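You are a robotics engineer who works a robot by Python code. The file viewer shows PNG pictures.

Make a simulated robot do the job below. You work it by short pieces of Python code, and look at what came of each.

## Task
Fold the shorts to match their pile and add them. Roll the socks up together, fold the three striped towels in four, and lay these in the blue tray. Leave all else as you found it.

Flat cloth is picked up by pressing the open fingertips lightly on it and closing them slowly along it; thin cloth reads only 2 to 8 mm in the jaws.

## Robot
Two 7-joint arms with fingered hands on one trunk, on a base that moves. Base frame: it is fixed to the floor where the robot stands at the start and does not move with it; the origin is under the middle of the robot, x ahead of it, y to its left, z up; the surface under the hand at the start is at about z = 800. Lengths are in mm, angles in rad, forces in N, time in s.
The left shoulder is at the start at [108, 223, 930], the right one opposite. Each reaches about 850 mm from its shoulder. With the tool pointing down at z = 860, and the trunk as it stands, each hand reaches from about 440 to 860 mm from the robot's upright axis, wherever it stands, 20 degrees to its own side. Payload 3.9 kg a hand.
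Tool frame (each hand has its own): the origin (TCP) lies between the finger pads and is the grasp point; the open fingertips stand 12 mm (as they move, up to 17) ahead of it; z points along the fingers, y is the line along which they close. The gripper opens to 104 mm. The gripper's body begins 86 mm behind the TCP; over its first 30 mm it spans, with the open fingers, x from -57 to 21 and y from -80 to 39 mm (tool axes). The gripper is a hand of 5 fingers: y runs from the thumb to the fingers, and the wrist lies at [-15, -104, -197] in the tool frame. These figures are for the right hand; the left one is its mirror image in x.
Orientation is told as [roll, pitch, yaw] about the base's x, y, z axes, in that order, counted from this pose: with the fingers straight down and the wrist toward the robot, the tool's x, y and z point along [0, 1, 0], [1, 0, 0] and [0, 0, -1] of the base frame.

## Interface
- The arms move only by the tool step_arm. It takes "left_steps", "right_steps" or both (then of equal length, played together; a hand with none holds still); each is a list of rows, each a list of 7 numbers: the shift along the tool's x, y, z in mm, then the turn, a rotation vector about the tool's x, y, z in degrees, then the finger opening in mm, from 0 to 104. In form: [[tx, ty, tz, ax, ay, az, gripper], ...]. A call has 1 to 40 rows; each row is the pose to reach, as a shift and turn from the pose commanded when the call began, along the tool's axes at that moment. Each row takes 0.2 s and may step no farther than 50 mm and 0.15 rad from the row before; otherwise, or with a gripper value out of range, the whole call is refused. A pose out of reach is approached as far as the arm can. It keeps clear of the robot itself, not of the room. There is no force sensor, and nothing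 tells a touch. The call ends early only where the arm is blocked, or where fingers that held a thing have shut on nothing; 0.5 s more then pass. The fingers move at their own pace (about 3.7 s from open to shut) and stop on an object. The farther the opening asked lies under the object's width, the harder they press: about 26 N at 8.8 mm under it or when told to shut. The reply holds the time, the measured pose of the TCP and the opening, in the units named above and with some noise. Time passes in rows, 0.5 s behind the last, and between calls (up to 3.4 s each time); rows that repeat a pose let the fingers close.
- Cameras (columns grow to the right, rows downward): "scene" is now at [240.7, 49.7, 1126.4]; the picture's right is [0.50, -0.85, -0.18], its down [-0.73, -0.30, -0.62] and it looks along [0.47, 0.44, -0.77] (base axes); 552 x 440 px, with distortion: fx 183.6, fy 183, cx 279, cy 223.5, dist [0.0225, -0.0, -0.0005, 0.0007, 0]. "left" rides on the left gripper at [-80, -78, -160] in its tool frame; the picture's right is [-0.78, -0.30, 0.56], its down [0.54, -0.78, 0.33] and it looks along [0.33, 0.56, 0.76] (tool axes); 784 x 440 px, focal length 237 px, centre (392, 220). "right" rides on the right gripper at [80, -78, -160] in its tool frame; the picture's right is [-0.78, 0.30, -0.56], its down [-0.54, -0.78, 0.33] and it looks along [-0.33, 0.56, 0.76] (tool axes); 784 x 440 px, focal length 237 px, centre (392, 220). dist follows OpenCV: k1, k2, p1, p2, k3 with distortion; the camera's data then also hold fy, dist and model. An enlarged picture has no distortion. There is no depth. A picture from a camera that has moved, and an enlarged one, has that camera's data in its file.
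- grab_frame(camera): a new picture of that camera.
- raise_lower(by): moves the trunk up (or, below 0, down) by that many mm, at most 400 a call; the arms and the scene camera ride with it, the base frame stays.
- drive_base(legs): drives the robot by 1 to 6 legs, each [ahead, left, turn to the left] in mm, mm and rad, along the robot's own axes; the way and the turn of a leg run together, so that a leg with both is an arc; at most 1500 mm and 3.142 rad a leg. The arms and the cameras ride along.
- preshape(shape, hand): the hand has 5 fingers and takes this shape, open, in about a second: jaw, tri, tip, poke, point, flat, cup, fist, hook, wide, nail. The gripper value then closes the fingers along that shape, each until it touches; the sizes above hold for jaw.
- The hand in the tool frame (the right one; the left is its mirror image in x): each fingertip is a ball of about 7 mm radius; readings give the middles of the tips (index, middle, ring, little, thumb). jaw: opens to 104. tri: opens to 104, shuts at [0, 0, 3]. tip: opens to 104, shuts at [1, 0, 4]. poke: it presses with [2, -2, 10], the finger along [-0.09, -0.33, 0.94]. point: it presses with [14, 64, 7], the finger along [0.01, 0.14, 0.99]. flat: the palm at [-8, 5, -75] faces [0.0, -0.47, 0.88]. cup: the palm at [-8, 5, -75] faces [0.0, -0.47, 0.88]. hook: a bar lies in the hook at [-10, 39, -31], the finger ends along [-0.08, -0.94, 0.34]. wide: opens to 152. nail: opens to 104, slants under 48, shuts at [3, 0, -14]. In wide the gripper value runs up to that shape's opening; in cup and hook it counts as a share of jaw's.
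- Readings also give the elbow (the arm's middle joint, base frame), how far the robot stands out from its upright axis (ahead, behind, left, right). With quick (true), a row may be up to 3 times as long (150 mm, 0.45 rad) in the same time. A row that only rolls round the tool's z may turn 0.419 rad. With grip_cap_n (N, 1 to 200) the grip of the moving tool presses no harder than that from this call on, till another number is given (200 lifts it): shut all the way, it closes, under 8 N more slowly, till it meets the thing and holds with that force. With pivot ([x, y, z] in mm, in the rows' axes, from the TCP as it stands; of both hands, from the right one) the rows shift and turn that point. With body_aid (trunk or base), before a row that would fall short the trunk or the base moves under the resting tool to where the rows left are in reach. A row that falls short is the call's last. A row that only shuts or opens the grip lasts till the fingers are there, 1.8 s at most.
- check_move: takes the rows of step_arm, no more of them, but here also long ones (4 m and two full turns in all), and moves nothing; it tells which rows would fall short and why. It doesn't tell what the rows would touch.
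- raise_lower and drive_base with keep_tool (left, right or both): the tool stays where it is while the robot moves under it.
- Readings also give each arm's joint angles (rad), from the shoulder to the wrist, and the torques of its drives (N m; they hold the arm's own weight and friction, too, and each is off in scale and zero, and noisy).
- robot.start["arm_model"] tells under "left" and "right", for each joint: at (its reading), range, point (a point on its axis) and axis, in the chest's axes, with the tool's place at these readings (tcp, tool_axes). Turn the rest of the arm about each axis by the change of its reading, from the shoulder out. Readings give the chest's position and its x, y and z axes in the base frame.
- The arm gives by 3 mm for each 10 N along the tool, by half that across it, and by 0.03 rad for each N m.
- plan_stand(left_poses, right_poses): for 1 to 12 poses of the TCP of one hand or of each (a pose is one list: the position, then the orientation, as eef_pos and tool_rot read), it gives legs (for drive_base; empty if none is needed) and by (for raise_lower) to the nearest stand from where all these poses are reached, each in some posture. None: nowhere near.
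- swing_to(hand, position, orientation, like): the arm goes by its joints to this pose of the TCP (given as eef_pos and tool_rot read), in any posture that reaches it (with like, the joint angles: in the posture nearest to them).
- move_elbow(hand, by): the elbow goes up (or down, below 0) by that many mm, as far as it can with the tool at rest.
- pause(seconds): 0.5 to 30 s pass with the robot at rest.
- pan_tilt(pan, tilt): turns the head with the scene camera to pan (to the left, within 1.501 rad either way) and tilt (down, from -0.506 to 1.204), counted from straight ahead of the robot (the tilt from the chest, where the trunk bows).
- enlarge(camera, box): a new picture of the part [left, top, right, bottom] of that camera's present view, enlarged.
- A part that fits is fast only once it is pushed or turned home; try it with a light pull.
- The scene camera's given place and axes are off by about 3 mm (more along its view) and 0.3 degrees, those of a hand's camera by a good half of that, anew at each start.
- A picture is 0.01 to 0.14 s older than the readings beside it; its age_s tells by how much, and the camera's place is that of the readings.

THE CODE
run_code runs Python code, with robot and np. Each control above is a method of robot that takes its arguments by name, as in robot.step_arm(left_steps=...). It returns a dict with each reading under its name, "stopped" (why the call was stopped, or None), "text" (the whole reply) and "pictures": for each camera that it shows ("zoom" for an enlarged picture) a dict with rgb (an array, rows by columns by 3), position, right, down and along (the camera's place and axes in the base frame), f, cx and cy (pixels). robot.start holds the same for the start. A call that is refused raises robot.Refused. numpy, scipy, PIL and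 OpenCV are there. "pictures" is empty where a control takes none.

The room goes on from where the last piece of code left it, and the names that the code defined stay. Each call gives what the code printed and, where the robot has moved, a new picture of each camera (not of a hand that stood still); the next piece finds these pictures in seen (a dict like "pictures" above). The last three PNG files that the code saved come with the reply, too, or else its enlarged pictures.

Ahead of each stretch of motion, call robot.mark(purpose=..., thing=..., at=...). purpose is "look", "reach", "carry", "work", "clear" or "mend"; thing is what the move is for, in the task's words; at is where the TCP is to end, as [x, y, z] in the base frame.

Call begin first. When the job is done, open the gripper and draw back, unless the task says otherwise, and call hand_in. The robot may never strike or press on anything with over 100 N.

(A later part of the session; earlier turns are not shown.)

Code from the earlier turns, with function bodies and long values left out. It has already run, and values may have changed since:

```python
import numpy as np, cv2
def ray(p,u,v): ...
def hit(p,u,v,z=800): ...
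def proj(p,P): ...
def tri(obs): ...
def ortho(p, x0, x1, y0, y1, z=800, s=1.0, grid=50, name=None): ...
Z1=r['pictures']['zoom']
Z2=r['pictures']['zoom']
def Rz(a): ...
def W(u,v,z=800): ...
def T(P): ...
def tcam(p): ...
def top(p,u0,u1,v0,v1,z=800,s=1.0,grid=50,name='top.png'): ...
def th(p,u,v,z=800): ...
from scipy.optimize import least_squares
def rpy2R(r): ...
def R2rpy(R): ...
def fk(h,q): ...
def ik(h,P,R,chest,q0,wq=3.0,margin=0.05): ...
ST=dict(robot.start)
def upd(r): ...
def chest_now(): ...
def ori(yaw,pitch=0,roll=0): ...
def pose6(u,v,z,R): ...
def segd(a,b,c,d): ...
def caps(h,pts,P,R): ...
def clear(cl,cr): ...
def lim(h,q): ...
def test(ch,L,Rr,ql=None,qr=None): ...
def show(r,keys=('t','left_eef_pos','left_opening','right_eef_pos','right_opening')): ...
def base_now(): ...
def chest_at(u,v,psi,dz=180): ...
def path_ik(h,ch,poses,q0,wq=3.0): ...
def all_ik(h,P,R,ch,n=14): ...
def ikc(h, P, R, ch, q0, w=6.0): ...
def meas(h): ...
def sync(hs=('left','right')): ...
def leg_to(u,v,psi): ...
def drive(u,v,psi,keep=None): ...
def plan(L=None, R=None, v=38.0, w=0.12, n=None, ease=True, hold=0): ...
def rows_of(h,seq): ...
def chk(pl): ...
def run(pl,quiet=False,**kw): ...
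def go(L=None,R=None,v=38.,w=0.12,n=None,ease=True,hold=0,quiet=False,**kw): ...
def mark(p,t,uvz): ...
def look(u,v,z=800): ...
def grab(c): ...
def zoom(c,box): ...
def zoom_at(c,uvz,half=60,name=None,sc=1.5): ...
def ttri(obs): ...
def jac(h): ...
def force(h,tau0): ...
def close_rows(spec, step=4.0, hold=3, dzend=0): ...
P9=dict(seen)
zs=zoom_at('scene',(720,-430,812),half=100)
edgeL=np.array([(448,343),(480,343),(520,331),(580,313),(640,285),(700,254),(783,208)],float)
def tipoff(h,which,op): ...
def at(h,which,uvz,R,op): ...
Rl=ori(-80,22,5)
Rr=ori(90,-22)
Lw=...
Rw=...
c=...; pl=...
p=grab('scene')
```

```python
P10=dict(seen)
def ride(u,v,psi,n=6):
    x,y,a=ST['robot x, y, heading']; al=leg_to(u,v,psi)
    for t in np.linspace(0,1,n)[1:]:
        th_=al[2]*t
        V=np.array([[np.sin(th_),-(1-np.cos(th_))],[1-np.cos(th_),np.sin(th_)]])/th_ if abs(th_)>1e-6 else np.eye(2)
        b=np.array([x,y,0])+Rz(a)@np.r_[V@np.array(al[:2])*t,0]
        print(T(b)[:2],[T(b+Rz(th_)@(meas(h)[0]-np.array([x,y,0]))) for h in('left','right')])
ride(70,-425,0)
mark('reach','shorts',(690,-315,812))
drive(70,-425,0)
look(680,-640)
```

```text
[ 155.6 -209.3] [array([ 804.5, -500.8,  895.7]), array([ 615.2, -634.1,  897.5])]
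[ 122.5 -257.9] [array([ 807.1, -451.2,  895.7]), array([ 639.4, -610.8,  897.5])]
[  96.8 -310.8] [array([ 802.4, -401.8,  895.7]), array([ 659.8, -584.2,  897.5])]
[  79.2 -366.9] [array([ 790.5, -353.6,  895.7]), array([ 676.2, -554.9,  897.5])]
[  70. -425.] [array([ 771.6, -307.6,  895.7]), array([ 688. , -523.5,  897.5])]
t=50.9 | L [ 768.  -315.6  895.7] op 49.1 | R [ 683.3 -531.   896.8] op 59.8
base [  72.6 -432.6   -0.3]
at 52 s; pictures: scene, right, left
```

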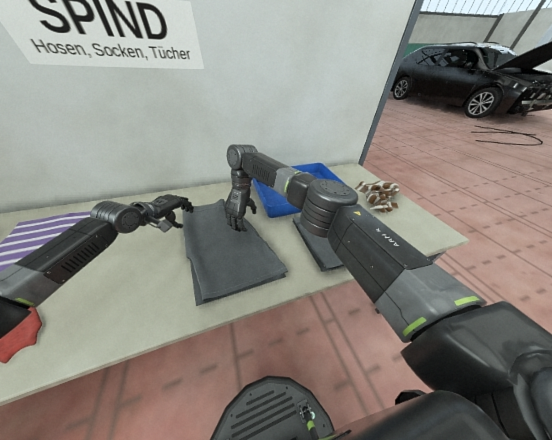

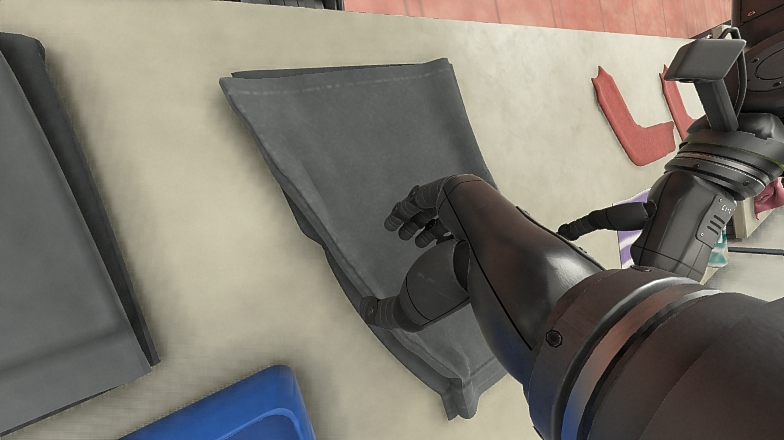

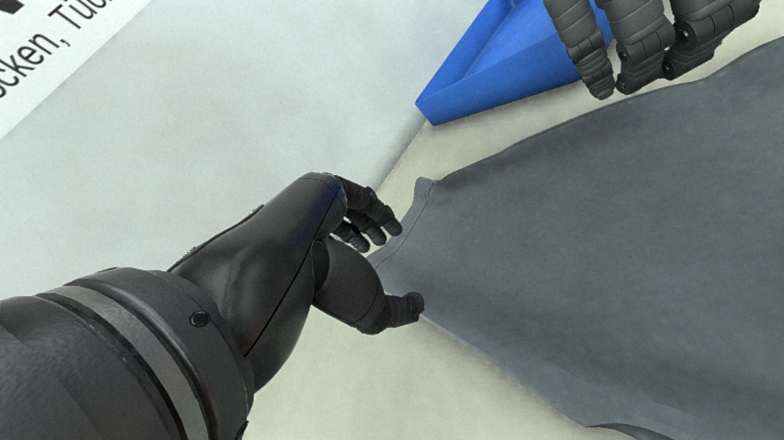

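```python
P11=dict(seen)
f=2.5
print('near-left top',ttri([(Z2,857/f,752/f),(P10['right'],184,253)]))
print('far-left top',ttri([(Z2,50/f,365/f),(P10['right'],419,349),(P11['right'],150,371)]))
print('band right',ttri([(Z2,440/f,255/f),(P10['left'],469,103)]))
print('leg corner',ttri([(Z2,768/f,294/f),(P10['left'],494,64)]))
print('low near-left',ttri([(Z2,815/f,840/f),(P10['right'],200,240)]))
for z in(820,828,835):
  print(z,[th(Z2,a/f,b/f,z).round() for a,b in[(857,752),(50,365),(440,255),(1263,515),(768,294),(822,308)]])
top(Z1,400,850,-1150,-650,z=830,s=1.8,name='a.png')
top(P11['right'],420,1020,-850,-250,z=812,s=1.4,name='b.png');
```

```text
near-left top (array([ 455.5, -725. ,  835.4]), array([1.6, 1.6]))
far-left top (array([ 710.2, -712.7,  834.9]), array([2.8, 4.5, 2.7]))
band right (array([ 713.7, -896.4,  834.7]), array([1.7, 1.7]))
leg corner (array([ 648. , -998.6,  828.1]), array([3.1, 3.1]))
low near-left (array([ 455.4, -714.4,  814.7]), array([0.7, 0.7]))
820 [array([ 468., -757.,  820.]), array([ 742., -747.,  820.]), array([ 742., -939.,  820.]), array([  465., -1037.,   820.]), array([  665., -1031.,   820.]), array([  647., -1041.,   820.])]
828 [array([ 461., -741.,  828.]), array([ 728., -731.,  828.]), array([ 728., -918.,  828.]), array([  458., -1014.,   828.]), array([  653., -1008.,   828.]), array([  636., -1018.,   828.])]
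835 [array([ 455., -727.,  835.]), array([ 716., -718.,  835.]), array([ 716., -900.,  835.]), array([ 452., -993.,  835.]), array([ 642., -988.,  835.]), array([ 626., -997.,  835.])]
at 52 s; pictures: a.png, b.png
```

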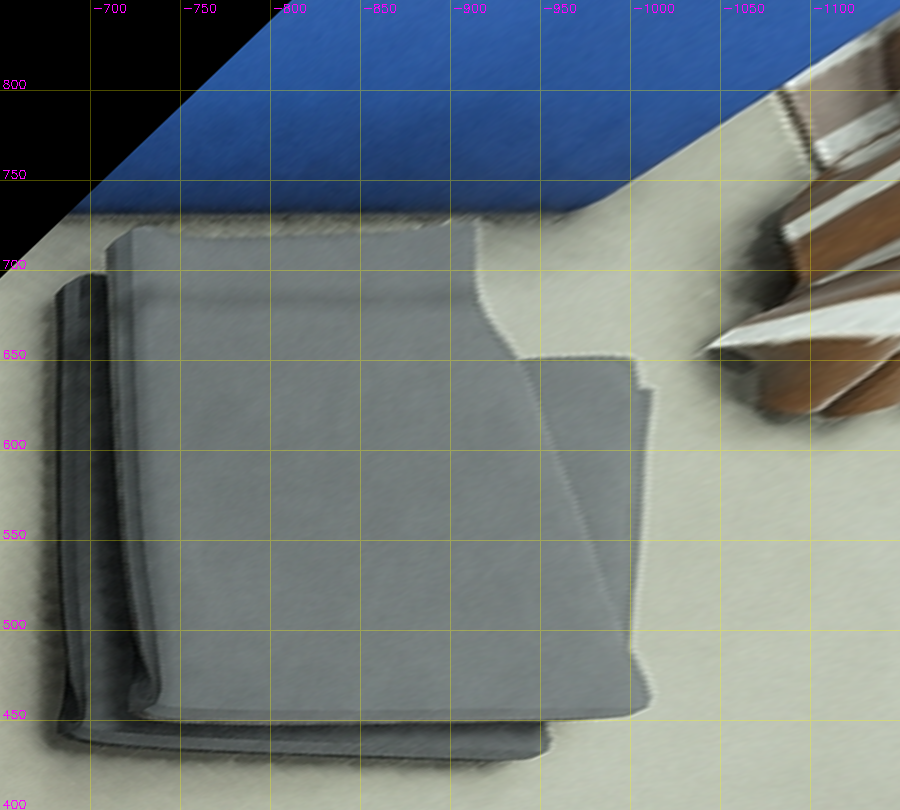

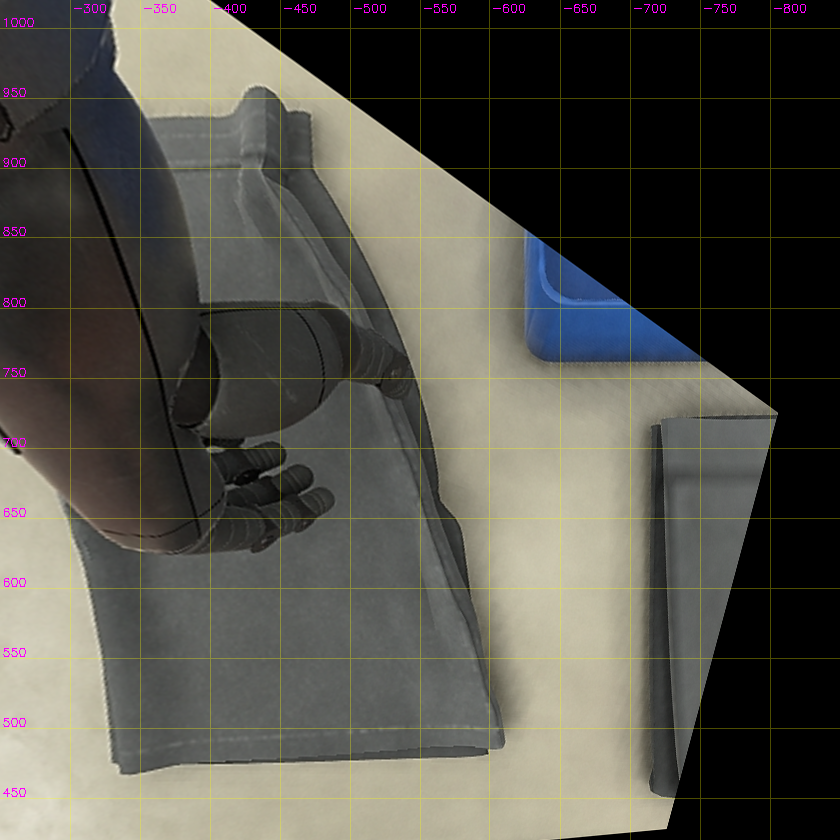

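```python
RL=ori(-5,1.7,-9); RR=ori(5,1.7,9)
mark('reach','shorts',(688,-333,815))
pl=plan(L=[((705,-322,875),ori(-15,5,-8),75),((688,-332,835),RL,80)],R=[((686,-522,875),ori(25,-3,8),78),((688,-512,835),RR,80)],v=25,w=0.13)
c=chk(pl)
if 'short' not in c['text']:
    run(pl)
    tau={h:np.array(ST[h+'_joint torques']) for h in('left','right')}
    go(L=[((688,-332,813.5),)],R=[((688,-512,813.5),)],v=8)
    for h in tau: print(h,force(h,tau[h]))
```

```text
CHECK: every row is in reach
left fingertips at the last pose, as now bent (base frame): [[793.0, -34.0, 833.0], [789.0, -18.0, 830.0], [784.0, -1.0, 831.0], [781.0, 16.0, 841.0], [730.0, -48.0, 831.0]]
right fingertips at the last pose, as now bent (base frame): [[862.0, -180.0, 834.0], [869.0, -195.0, 831.0], [878.0, -210.0, 831.0], [887.0, -224.0, 842.0], [799.0, -220.0, 831.0]]
t=57.8 | L [ 688.1 -329.5  834.6] op 79.8 | R [ 687.8 -509.8  836. ] op 81.3
    left meas-cmd [ 0.1  2.5 -0.4] rot [-0.2 -0.3  0. ] q [1.162, 0.525, -1.189, 1.459, 0.756, -1.059, 0.895] elbow [ 363.9  -60.8 1011. ]
    right meas-cmd [-0.2  2.2  1. ] rot [ 0.1 -0.   0.2] q [1.307, 0.499, -1.41, 1.438, 0.815, -0.991, 1.033] elbow [ 381.7 -795.1 1045. ]
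t=59.1 | L [ 687.4 -329.8  816.1] op 79.8 | R [ 688.4 -509.7  816.1] op 81.3
    left meas-cmd [-0.6  2.2  2.6] rot [-0.2 -0.3  0. ] q [1.148, 0.522, -1.218, 1.431, 0.742, -1.014, 0.906] elbow [ 362.2  -62.2 1006. ]
    right meas-cmd [0.4 2.3 2.6] rot [ 0.2 -0.1  0.2] q [1.272, 0.485, -1.417, 1.405, 0.785, -0.955, 1.033] elbow [ 380.1 -791.1 1034. ]
left [-3.1  1.6  5.7]
right [-0.7 -0.8  2.8]
at 59 s; pictures: scene, right, left
```

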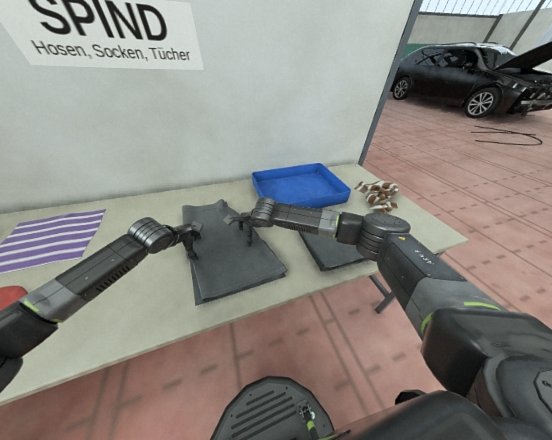

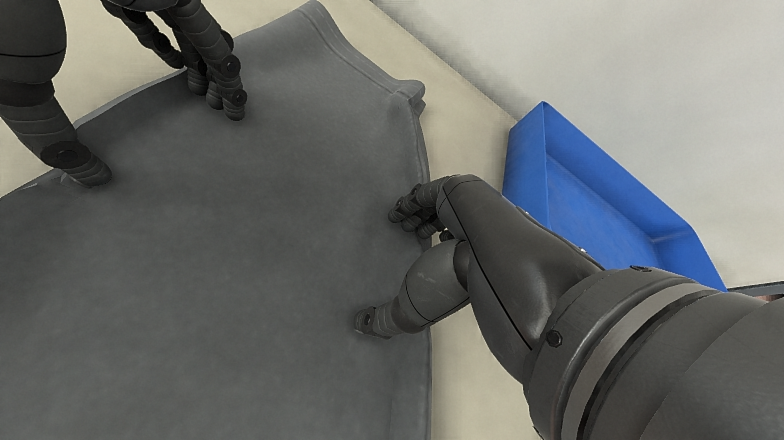

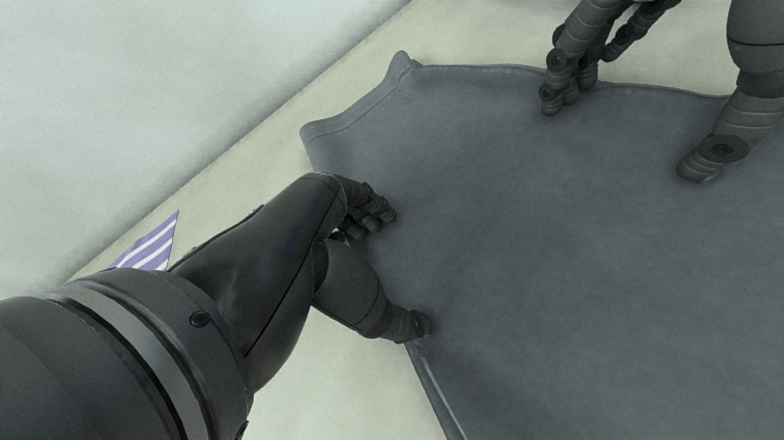

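```python
mark('work','shorts',(688,-332,813))
run(close_rows({'left':((688,-332,813),(688,-332,813),RL),'right':((688,-512,812.5),(688,-512,812.5),RR)},step=4.5))
for h in tau: print(h,force(h,tau[h]),ST[h+'_fingertips'])
zoom_at('scene',(690,-430,812),half=80,name='b.png',sc=2);
```

```text
t=67.3 | L [ 688.8 -330.4  818. ] op 8.4 | R [ 688.7 -509.3  816.4] op 8.4
    left meas-cmd [0.8 1.6 5. ] rot [-0.1 -0.5 -0.2] q [1.15, 0.52, -1.218, 1.431, 0.74, -1.011, 0.902] elbow [ 363.1  -62.6 1007. ]
    right meas-cmd [0.7 2.7 3.9] rot [ 0.3 -0.3  0.3] q [1.272, 0.485, -1.415, 1.405, 0.782, -0.951, 1.033] elbow [ 380.1 -791.1 1034. ]
left [ 0.  -0.4  7.4] [[-5.8, 12.9, 4.5], [10.0, 12.4, 4.6], [28.3, 9.3, 0.5], [43.0, 7.7, -11.5], [-2.4, -5.1, 1.2]]
right [3.  1.8 3.4] [[7.2, 12.7, 3.5], [-11.7, 12.3, 2.2], [-28.0, 9.6, 1.5], [-43.4, 8.2, -12.5], [2.7, -4.8, 1.4]]
at 67 s; pictures: scene, right, left, b.png
```

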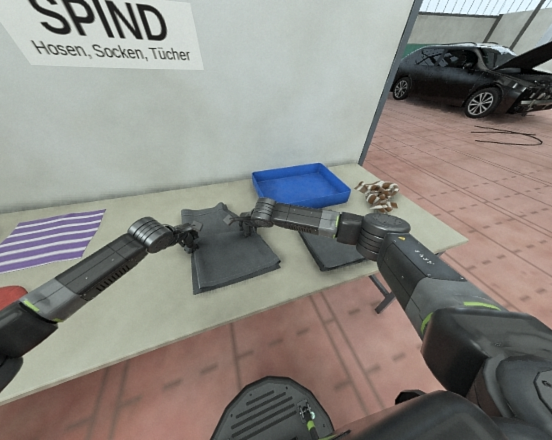

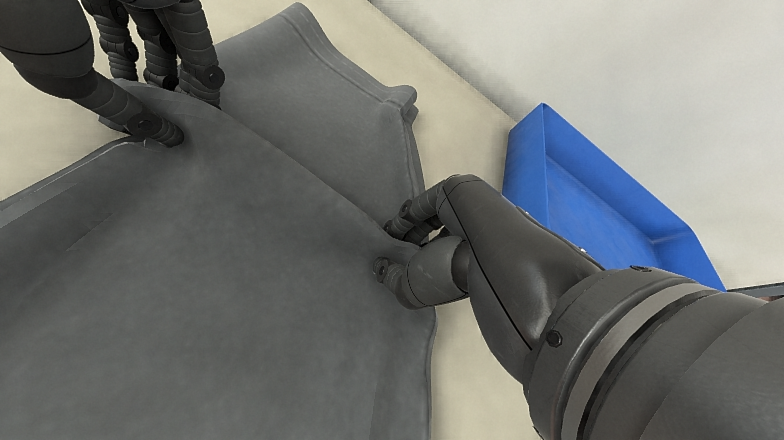

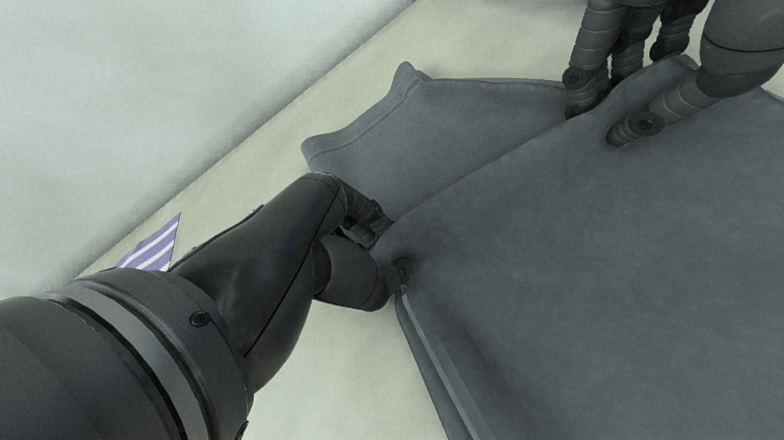

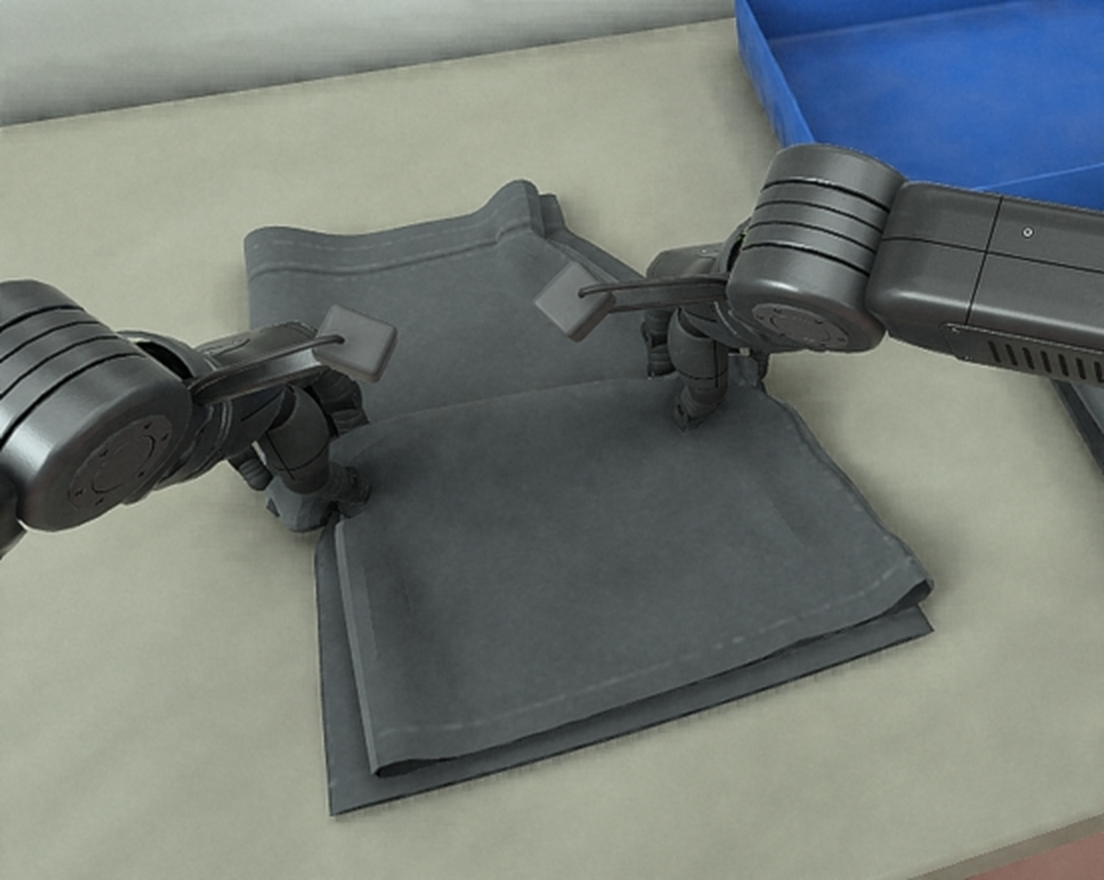

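```python
mark('carry','shorts',(688,-332,1090))
go(L=[((688,-332,960),)],R=[((688,-512,960),)],v=20)
zoom_at('scene',(690,-430,880),half=90,name='b.png',sc=2);
```

```text
t=69.9 | L [ 687.8 -329.1  959.5] op 6.5 | R [ 688.1 -509.3  960.1] op 2.1
    left meas-cmd [-0.2  2.9 -0.5] rot [-0.1 -0.1 -0.1] q [1.372, 0.538, -1.124, 1.525, 0.925, -1.285, 0.862] elbow [ 382.9  -56.8 1070. ]
    right meas-cmd [0.1 2.7 0.1] rot [0.2 0.1 0.2] q [1.494, 0.511, -1.312, 1.503, 0.99, -1.206, 0.967] elbow [ 392.2 -798.4 1101. ]
at 71 s; pictures: scene, right, left, b.png
```

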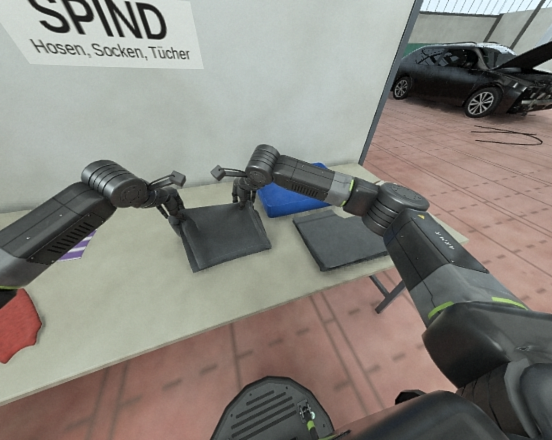

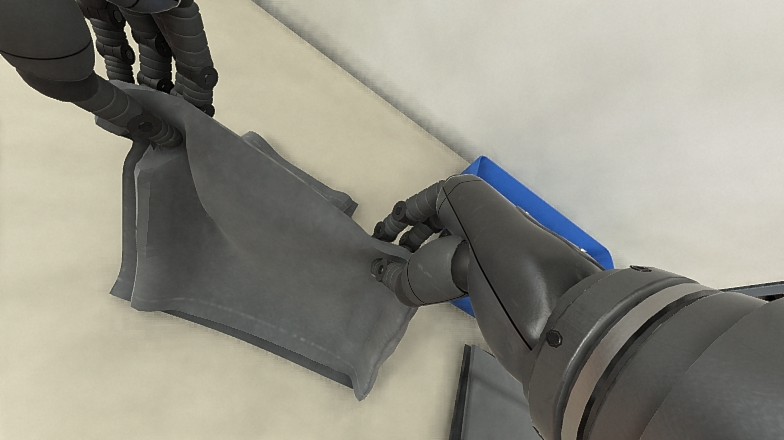

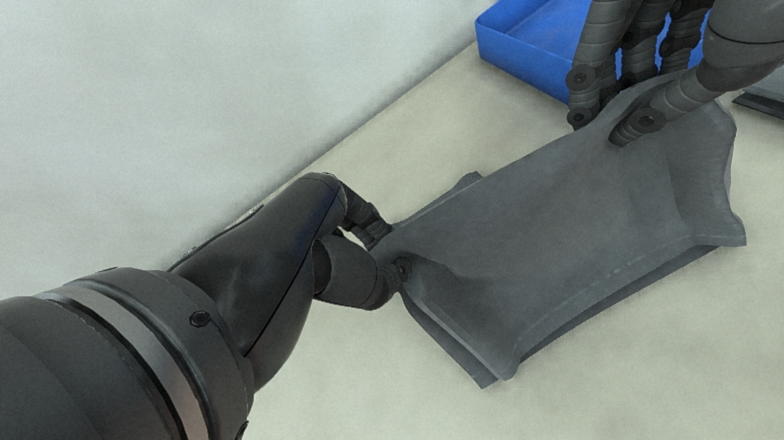

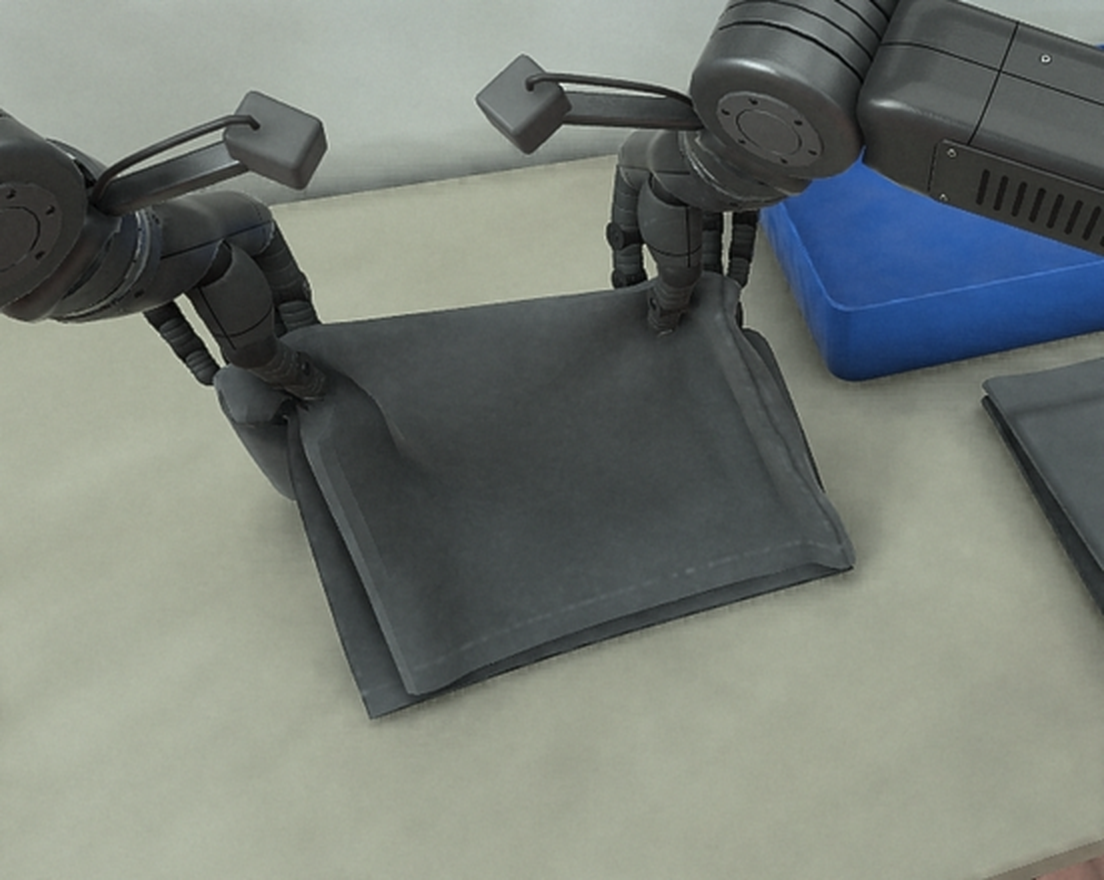

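```python
zoom_at('right',(688,-520,930),half=150,name='a.png',sc=1.4)
zoom_at('left',(670,-530,900),half=150,name='b.png',sc=1.4)
zoom_at('scene',(680,-540,900),half=45,name='c.png',sc=2);
print(ST['left_fingertips'],ST['right_fingertips'])
```

```text
[[-2.4, 12.8, 4.3], [10.7, 10.1, 3.5], [27.9, 6.1, 0.0], [43.2, 6.9, -11.9], [-1.6, -4.5, 1.7]] [[12.4, 9.2, 4.1], [-12.5, 10.7, 5.3], [-27.6, 4.6, 0.5], [-42.3, 4.9, -12.3], [3.0, -6.3, 1.6]]
at 79 s; pictures: a.png, b.png, c.png
```

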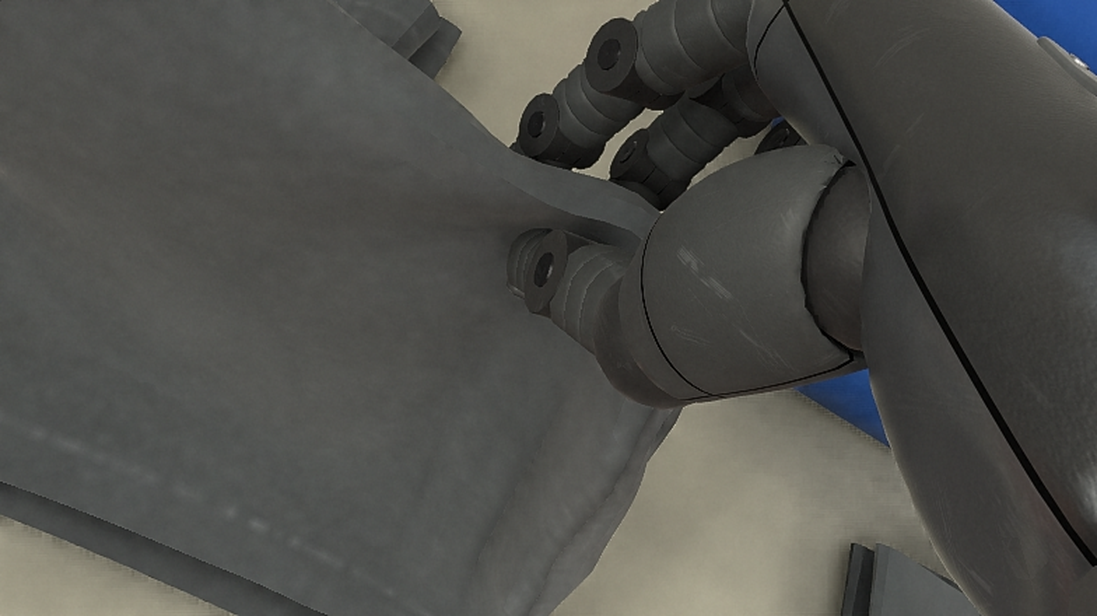

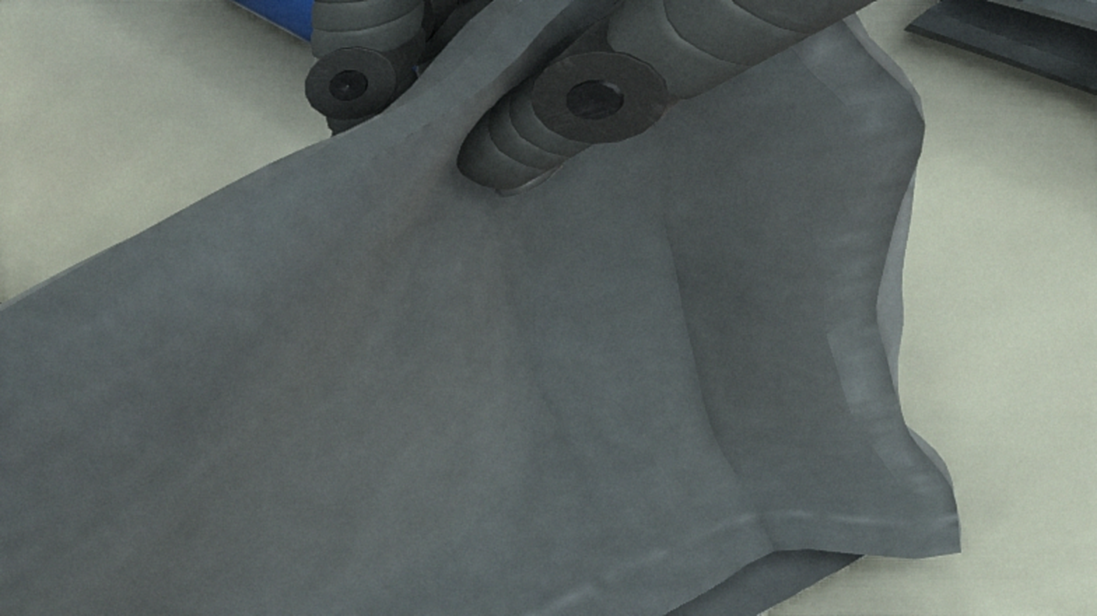

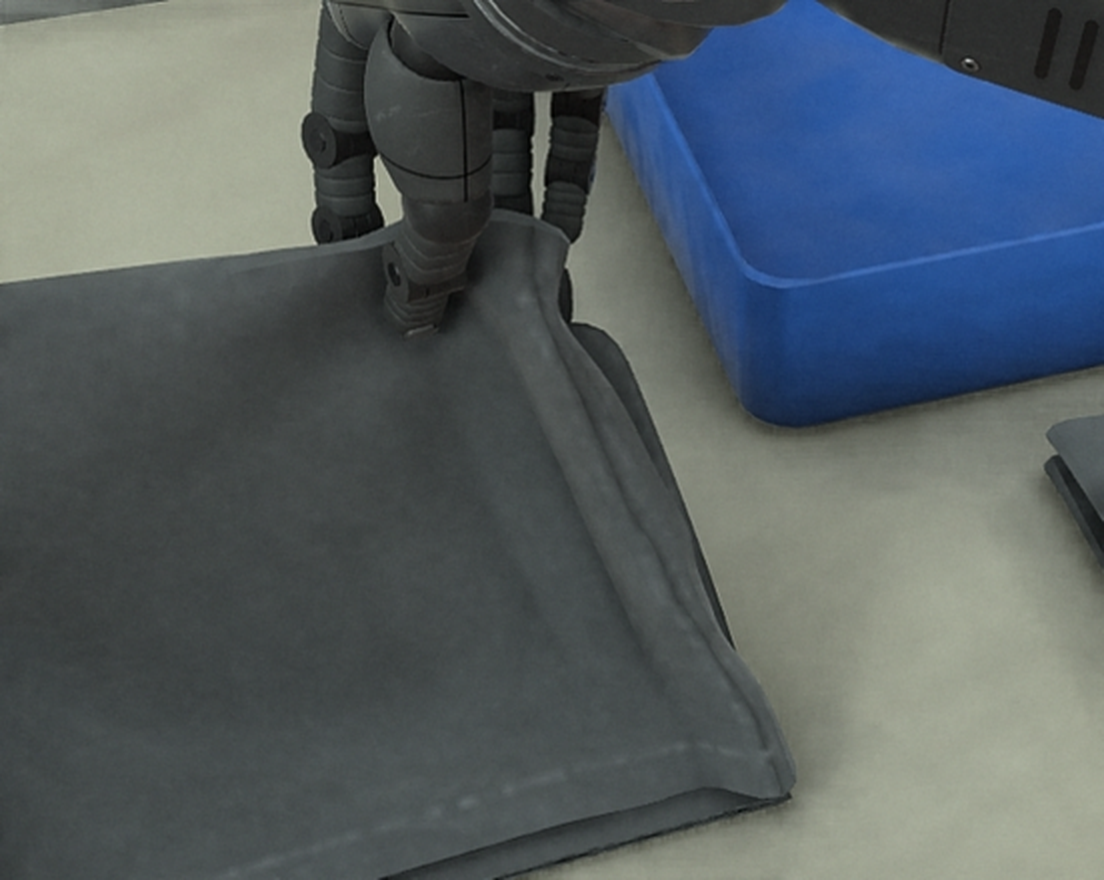

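```python
z=zoom_at('scene',(680,-540,900),half=45)
for nm,uv in(('low crest',(300,165)),('top crest',(280,118)),('low hem corner',(396,399))):
    o,d=ray(z,*uv); o=T(o); d=T(d)
    print(nm,[ (o+d*(U-o[0])/d[0]).round() for U in (620,650,675,690,705)])
```

```text
low crest [array([ 620., -545.,  992.]), array([ 650., -551.,  967.]), array([ 675., -556.,  946.]), array([ 690., -559.,  934.]), array([ 705., -562.,  922.])]
top crest [array([ 620., -537., 1023.]), array([ 650., -543., 1000.]), array([ 675., -547.,  981.]), array([ 690., -550.,  970.]), array([ 705., -552.,  959.])]
low hem corner [array([ 620., -595.,  786.]), array([ 650., -605.,  747.]), array([ 675., -612.,  715.]), array([ 690., -617.,  696.]), array([ 705., -621.,  676.])]
at 84 s; pictures: 099_zoom.png
```

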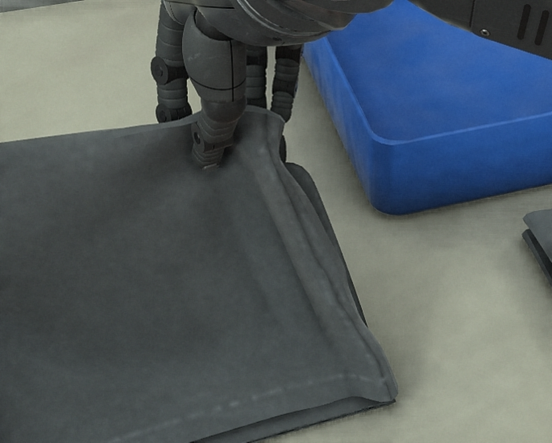

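```python
mark('mend','shorts',(688,-512,905))
go(L=[((688,-332,950),),((688,-332,945),)],R=[((688,-512,940),None,0),((688,-508,905),None,45)],v=6)
z=zoom_at('scene',(680,-500,880),half=60,name='c.png',sc=2);
for nm,h in(('r','right'),): print(ST[h+'_fingertips'])
```

```text
t=87.2 | L [ 687.7 -329.3  944.8] op 6.5 | R [ 688.3 -505.9  905.6] op 43.3
    left meas-cmd [-0.3  2.7 -0.2] rot [-0.1 -0.1 -0.1] q [1.344, 0.538, -1.133, 1.525, 0.902, -1.26, 0.867] elbow [ 380.7  -57.  1063. ]
    right meas-cmd [0.3 2.1 0.6] rot [ 0.1 -0.   0.1] q [1.41, 0.504, -1.358, 1.489, 0.908, -1.115, 1.004] elbow [ 388.9 -795.9 1076. ]
[[6.1, 29.9, 4.2], [-10.9, 28.9, 4.2], [-27.0, 29.5, 0.4], [-42.9, 31.7, -12.8], [-0.5, -29.5, 3.2]]
at 88 s; pictures: scene, right, left, c.png
```

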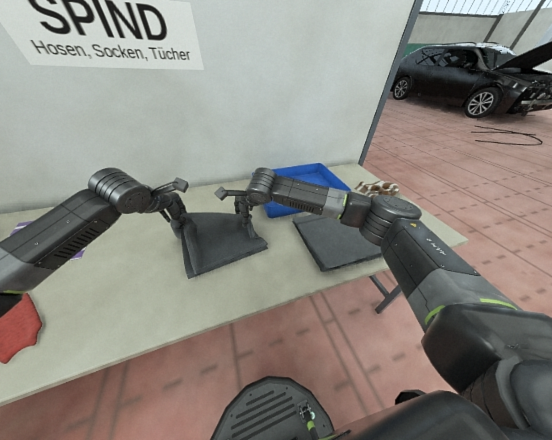

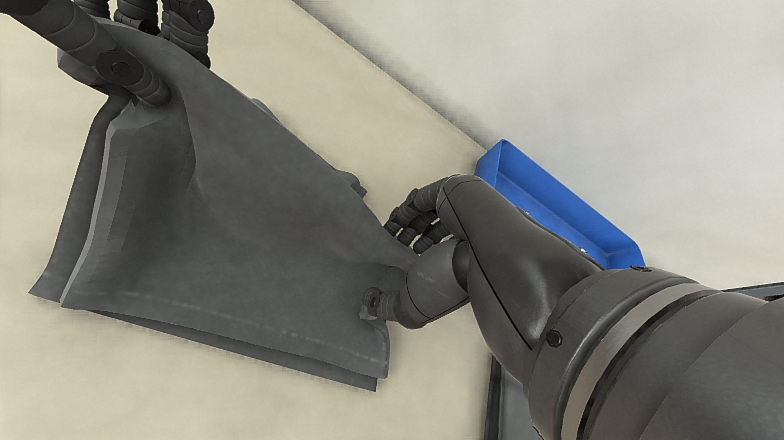

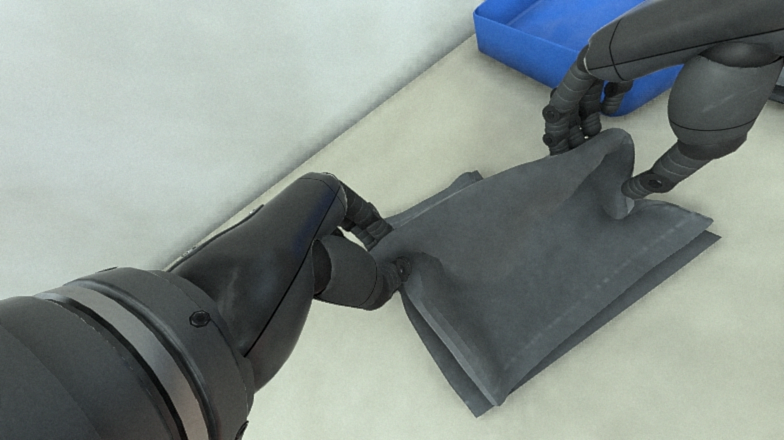

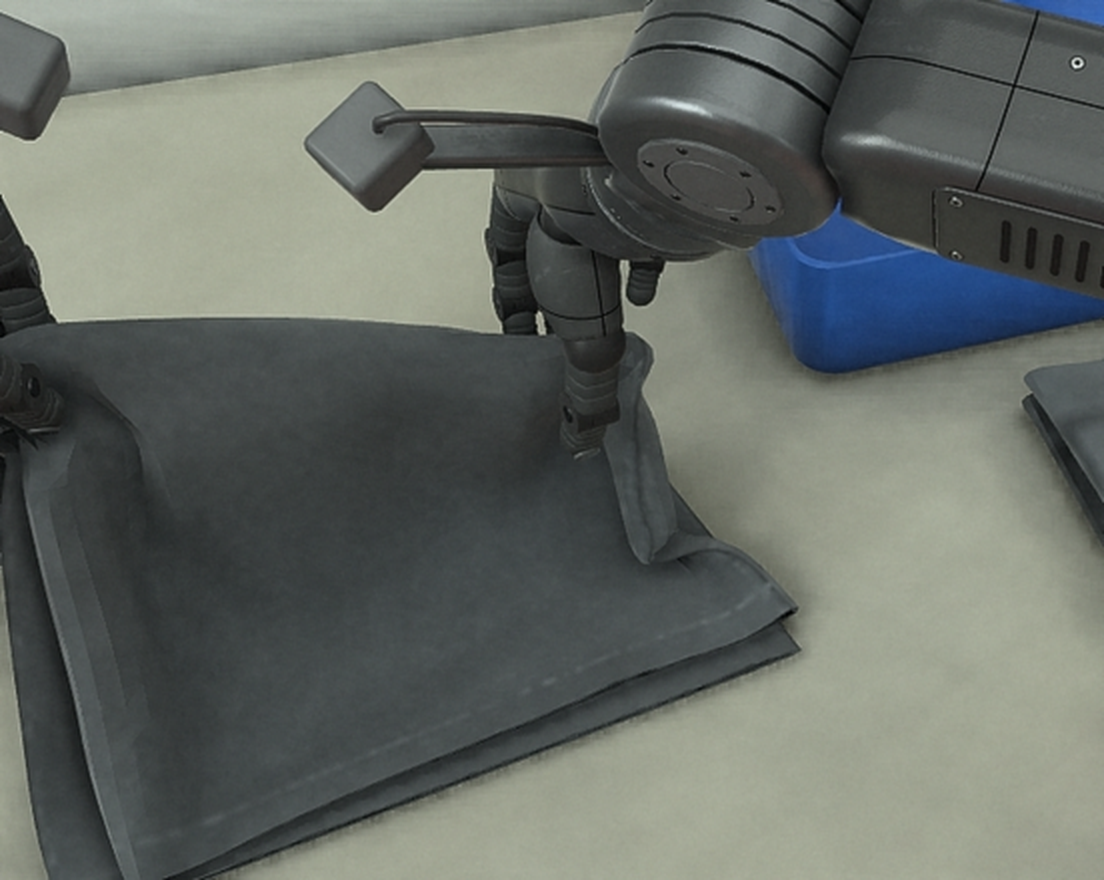

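```python
print(ttri([(seen['left'],617,129),(z,318,167.5)]))
go(R=[((690,-503,890),None,66),((690,-500,868),None,66)],v=6)
z=zoom_at('scene',(680,-500,880),half=60,name='c.png',sc=2);
zoom_at('left',(688,-520,880),half=150,name='b.png',sc=1.4);
```

```text
(array([ 706. , -540. ,  908.8]), array([0.7, 0.7]))
t=90.1 | L [ 687.8 -329.4  944.9] op 6.5 | R [ 690.6 -498.1  868.1] op 66.4
    right meas-cmd [0.6 1.9 0.1] rot [ 0.2 -0.1  0.2] q [1.367, 0.476, -1.401, 1.447, 0.859, -1.049, 1.033] elbow [ 389.8 -788.7 1061. ]
at 90 s; pictures: scene, right, c.png, b.png
```

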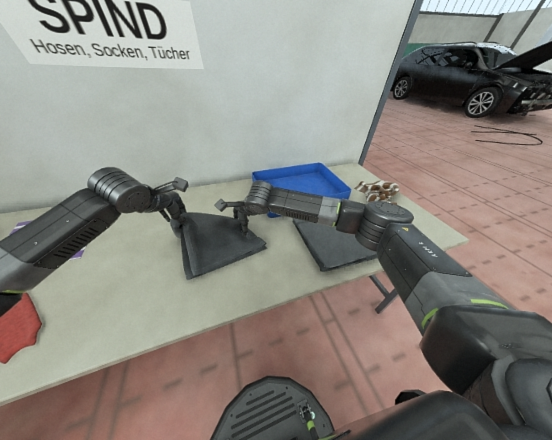

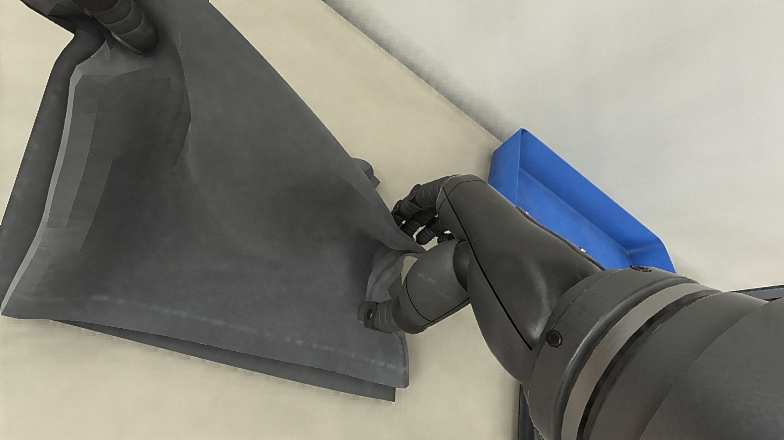

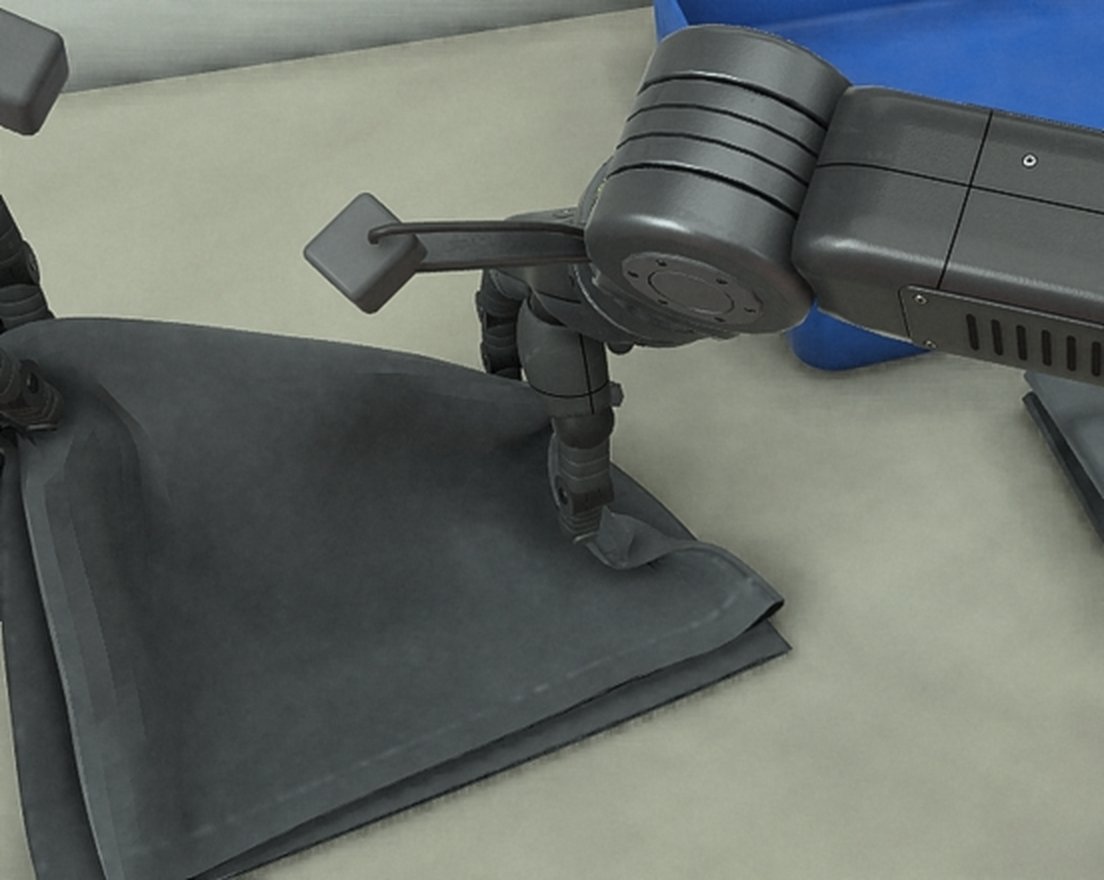

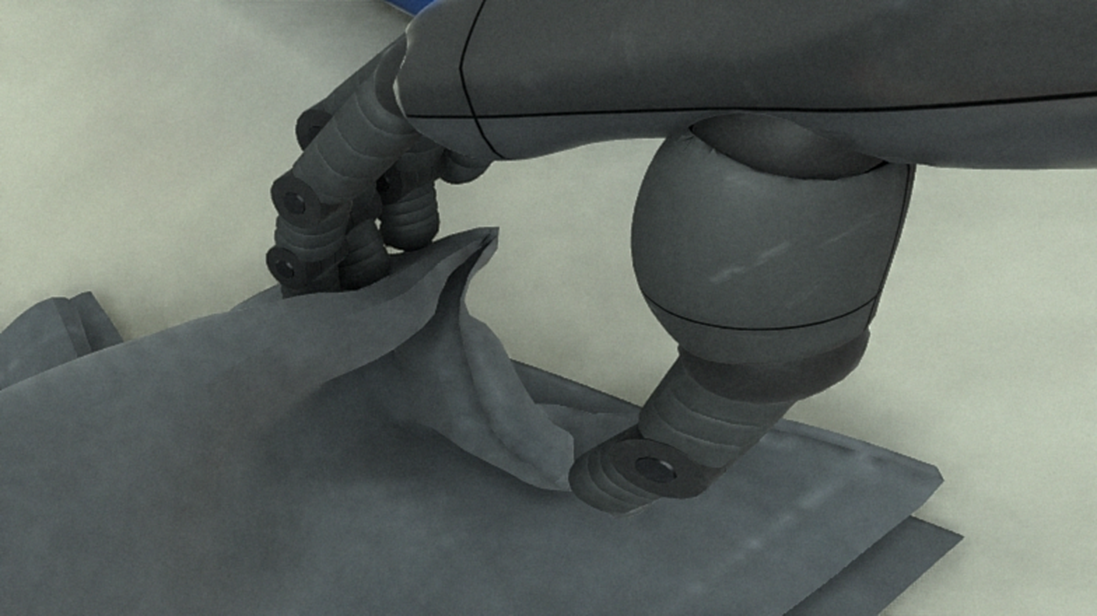

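```python
zl=zoom_at('left',(688,-520,880),half=150); pr=grab('right')
def pdist(q,poly):
    poly=np.array(poly,float); best=1e9; 
    for a,b in zip(poly[:-1],poly[1:]):
        t=np.clip((q-a)@(b-a)/((b-a)@(b-a)),0,1); best=min(best,np.linalg.norm(q-a-t*(b-a)))
    return best
S=[(z,np.array([(50,318),(150,321),(250,333),(350,346),(420,354),(480,369),(520,381),(620,392)])/2),(pr,[(210,0),(250,45),(300,100),(350,155),(385,205),(410,243),(425,252)])]
for V in(-380,-410,-440,-470,-500,-520):
    f=lambda x:[pdist(proj(p,W(x[0],V,x[1]))[0],pl_)/p['f']*300 for p,pl_ in S]
    s=least_squares(f,[695,930]); print(V,s.x,s.fun)
print(ttri([(zl,497/1.4,229/1.4),(z,311,196)]))
```

```text
-380 [705.4 952.3] [0. 0.]
-410 [715.  931.1] [0. 0.]
-440 [716.1 916.8] [0. 0.]
-470 [709.6 906.4] [0. 0.]
-500 [707.1 890.1] [0. 0.]
-520 [720.  870.6] [0. 0.]
(array([ 717. , -533.9,  870.1]), array([2.2, 2.2]))
at 90 s; pictures: 111_zoom.png
```

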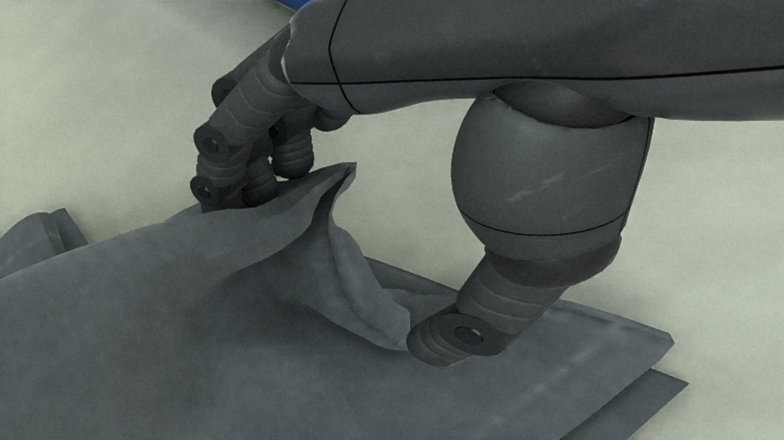

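```python
RR2=ori(5,0,33)
pl=plan(R=[((704,-484,868),ori(5,0,22),84),((708,-462,867),RR2,84)],v=9,w=0.09)
c=chk(pl)
if 'short' not in c['text']:
    run(pl)
    z=zoom_at('scene',(680,-470,880),half=60,name='c.png',sc=2);
    zoom_at('left',(700,-480,880),half=150,name='b.png',sc=1.4);
```

```text
CHECK: every row is in reach
right fingertips at the last pose, as now bent (base frame): [[863.0, -124.0, 868.0], [870.0, -137.0, 858.0], [878.0, -151.0, 852.0], [889.0, -167.0, 856.0], [794.0, -167.0, 865.0]]
t=92.1 | L [ 688.  -329.   944.3] op 6.5 | R [ 708.4 -460.2  867.6] op 85.0
    right meas-cmd [0.4 1.8 0.6] rot [ 0.1 -0.2  0.1] q [1.234, 0.463, -1.241, 1.29, 1.133, -0.759, 0.89] elbow [ 379.7 -784.4 1025.1]
at 93 s; pictures: scene, right, c.png, b.png
```

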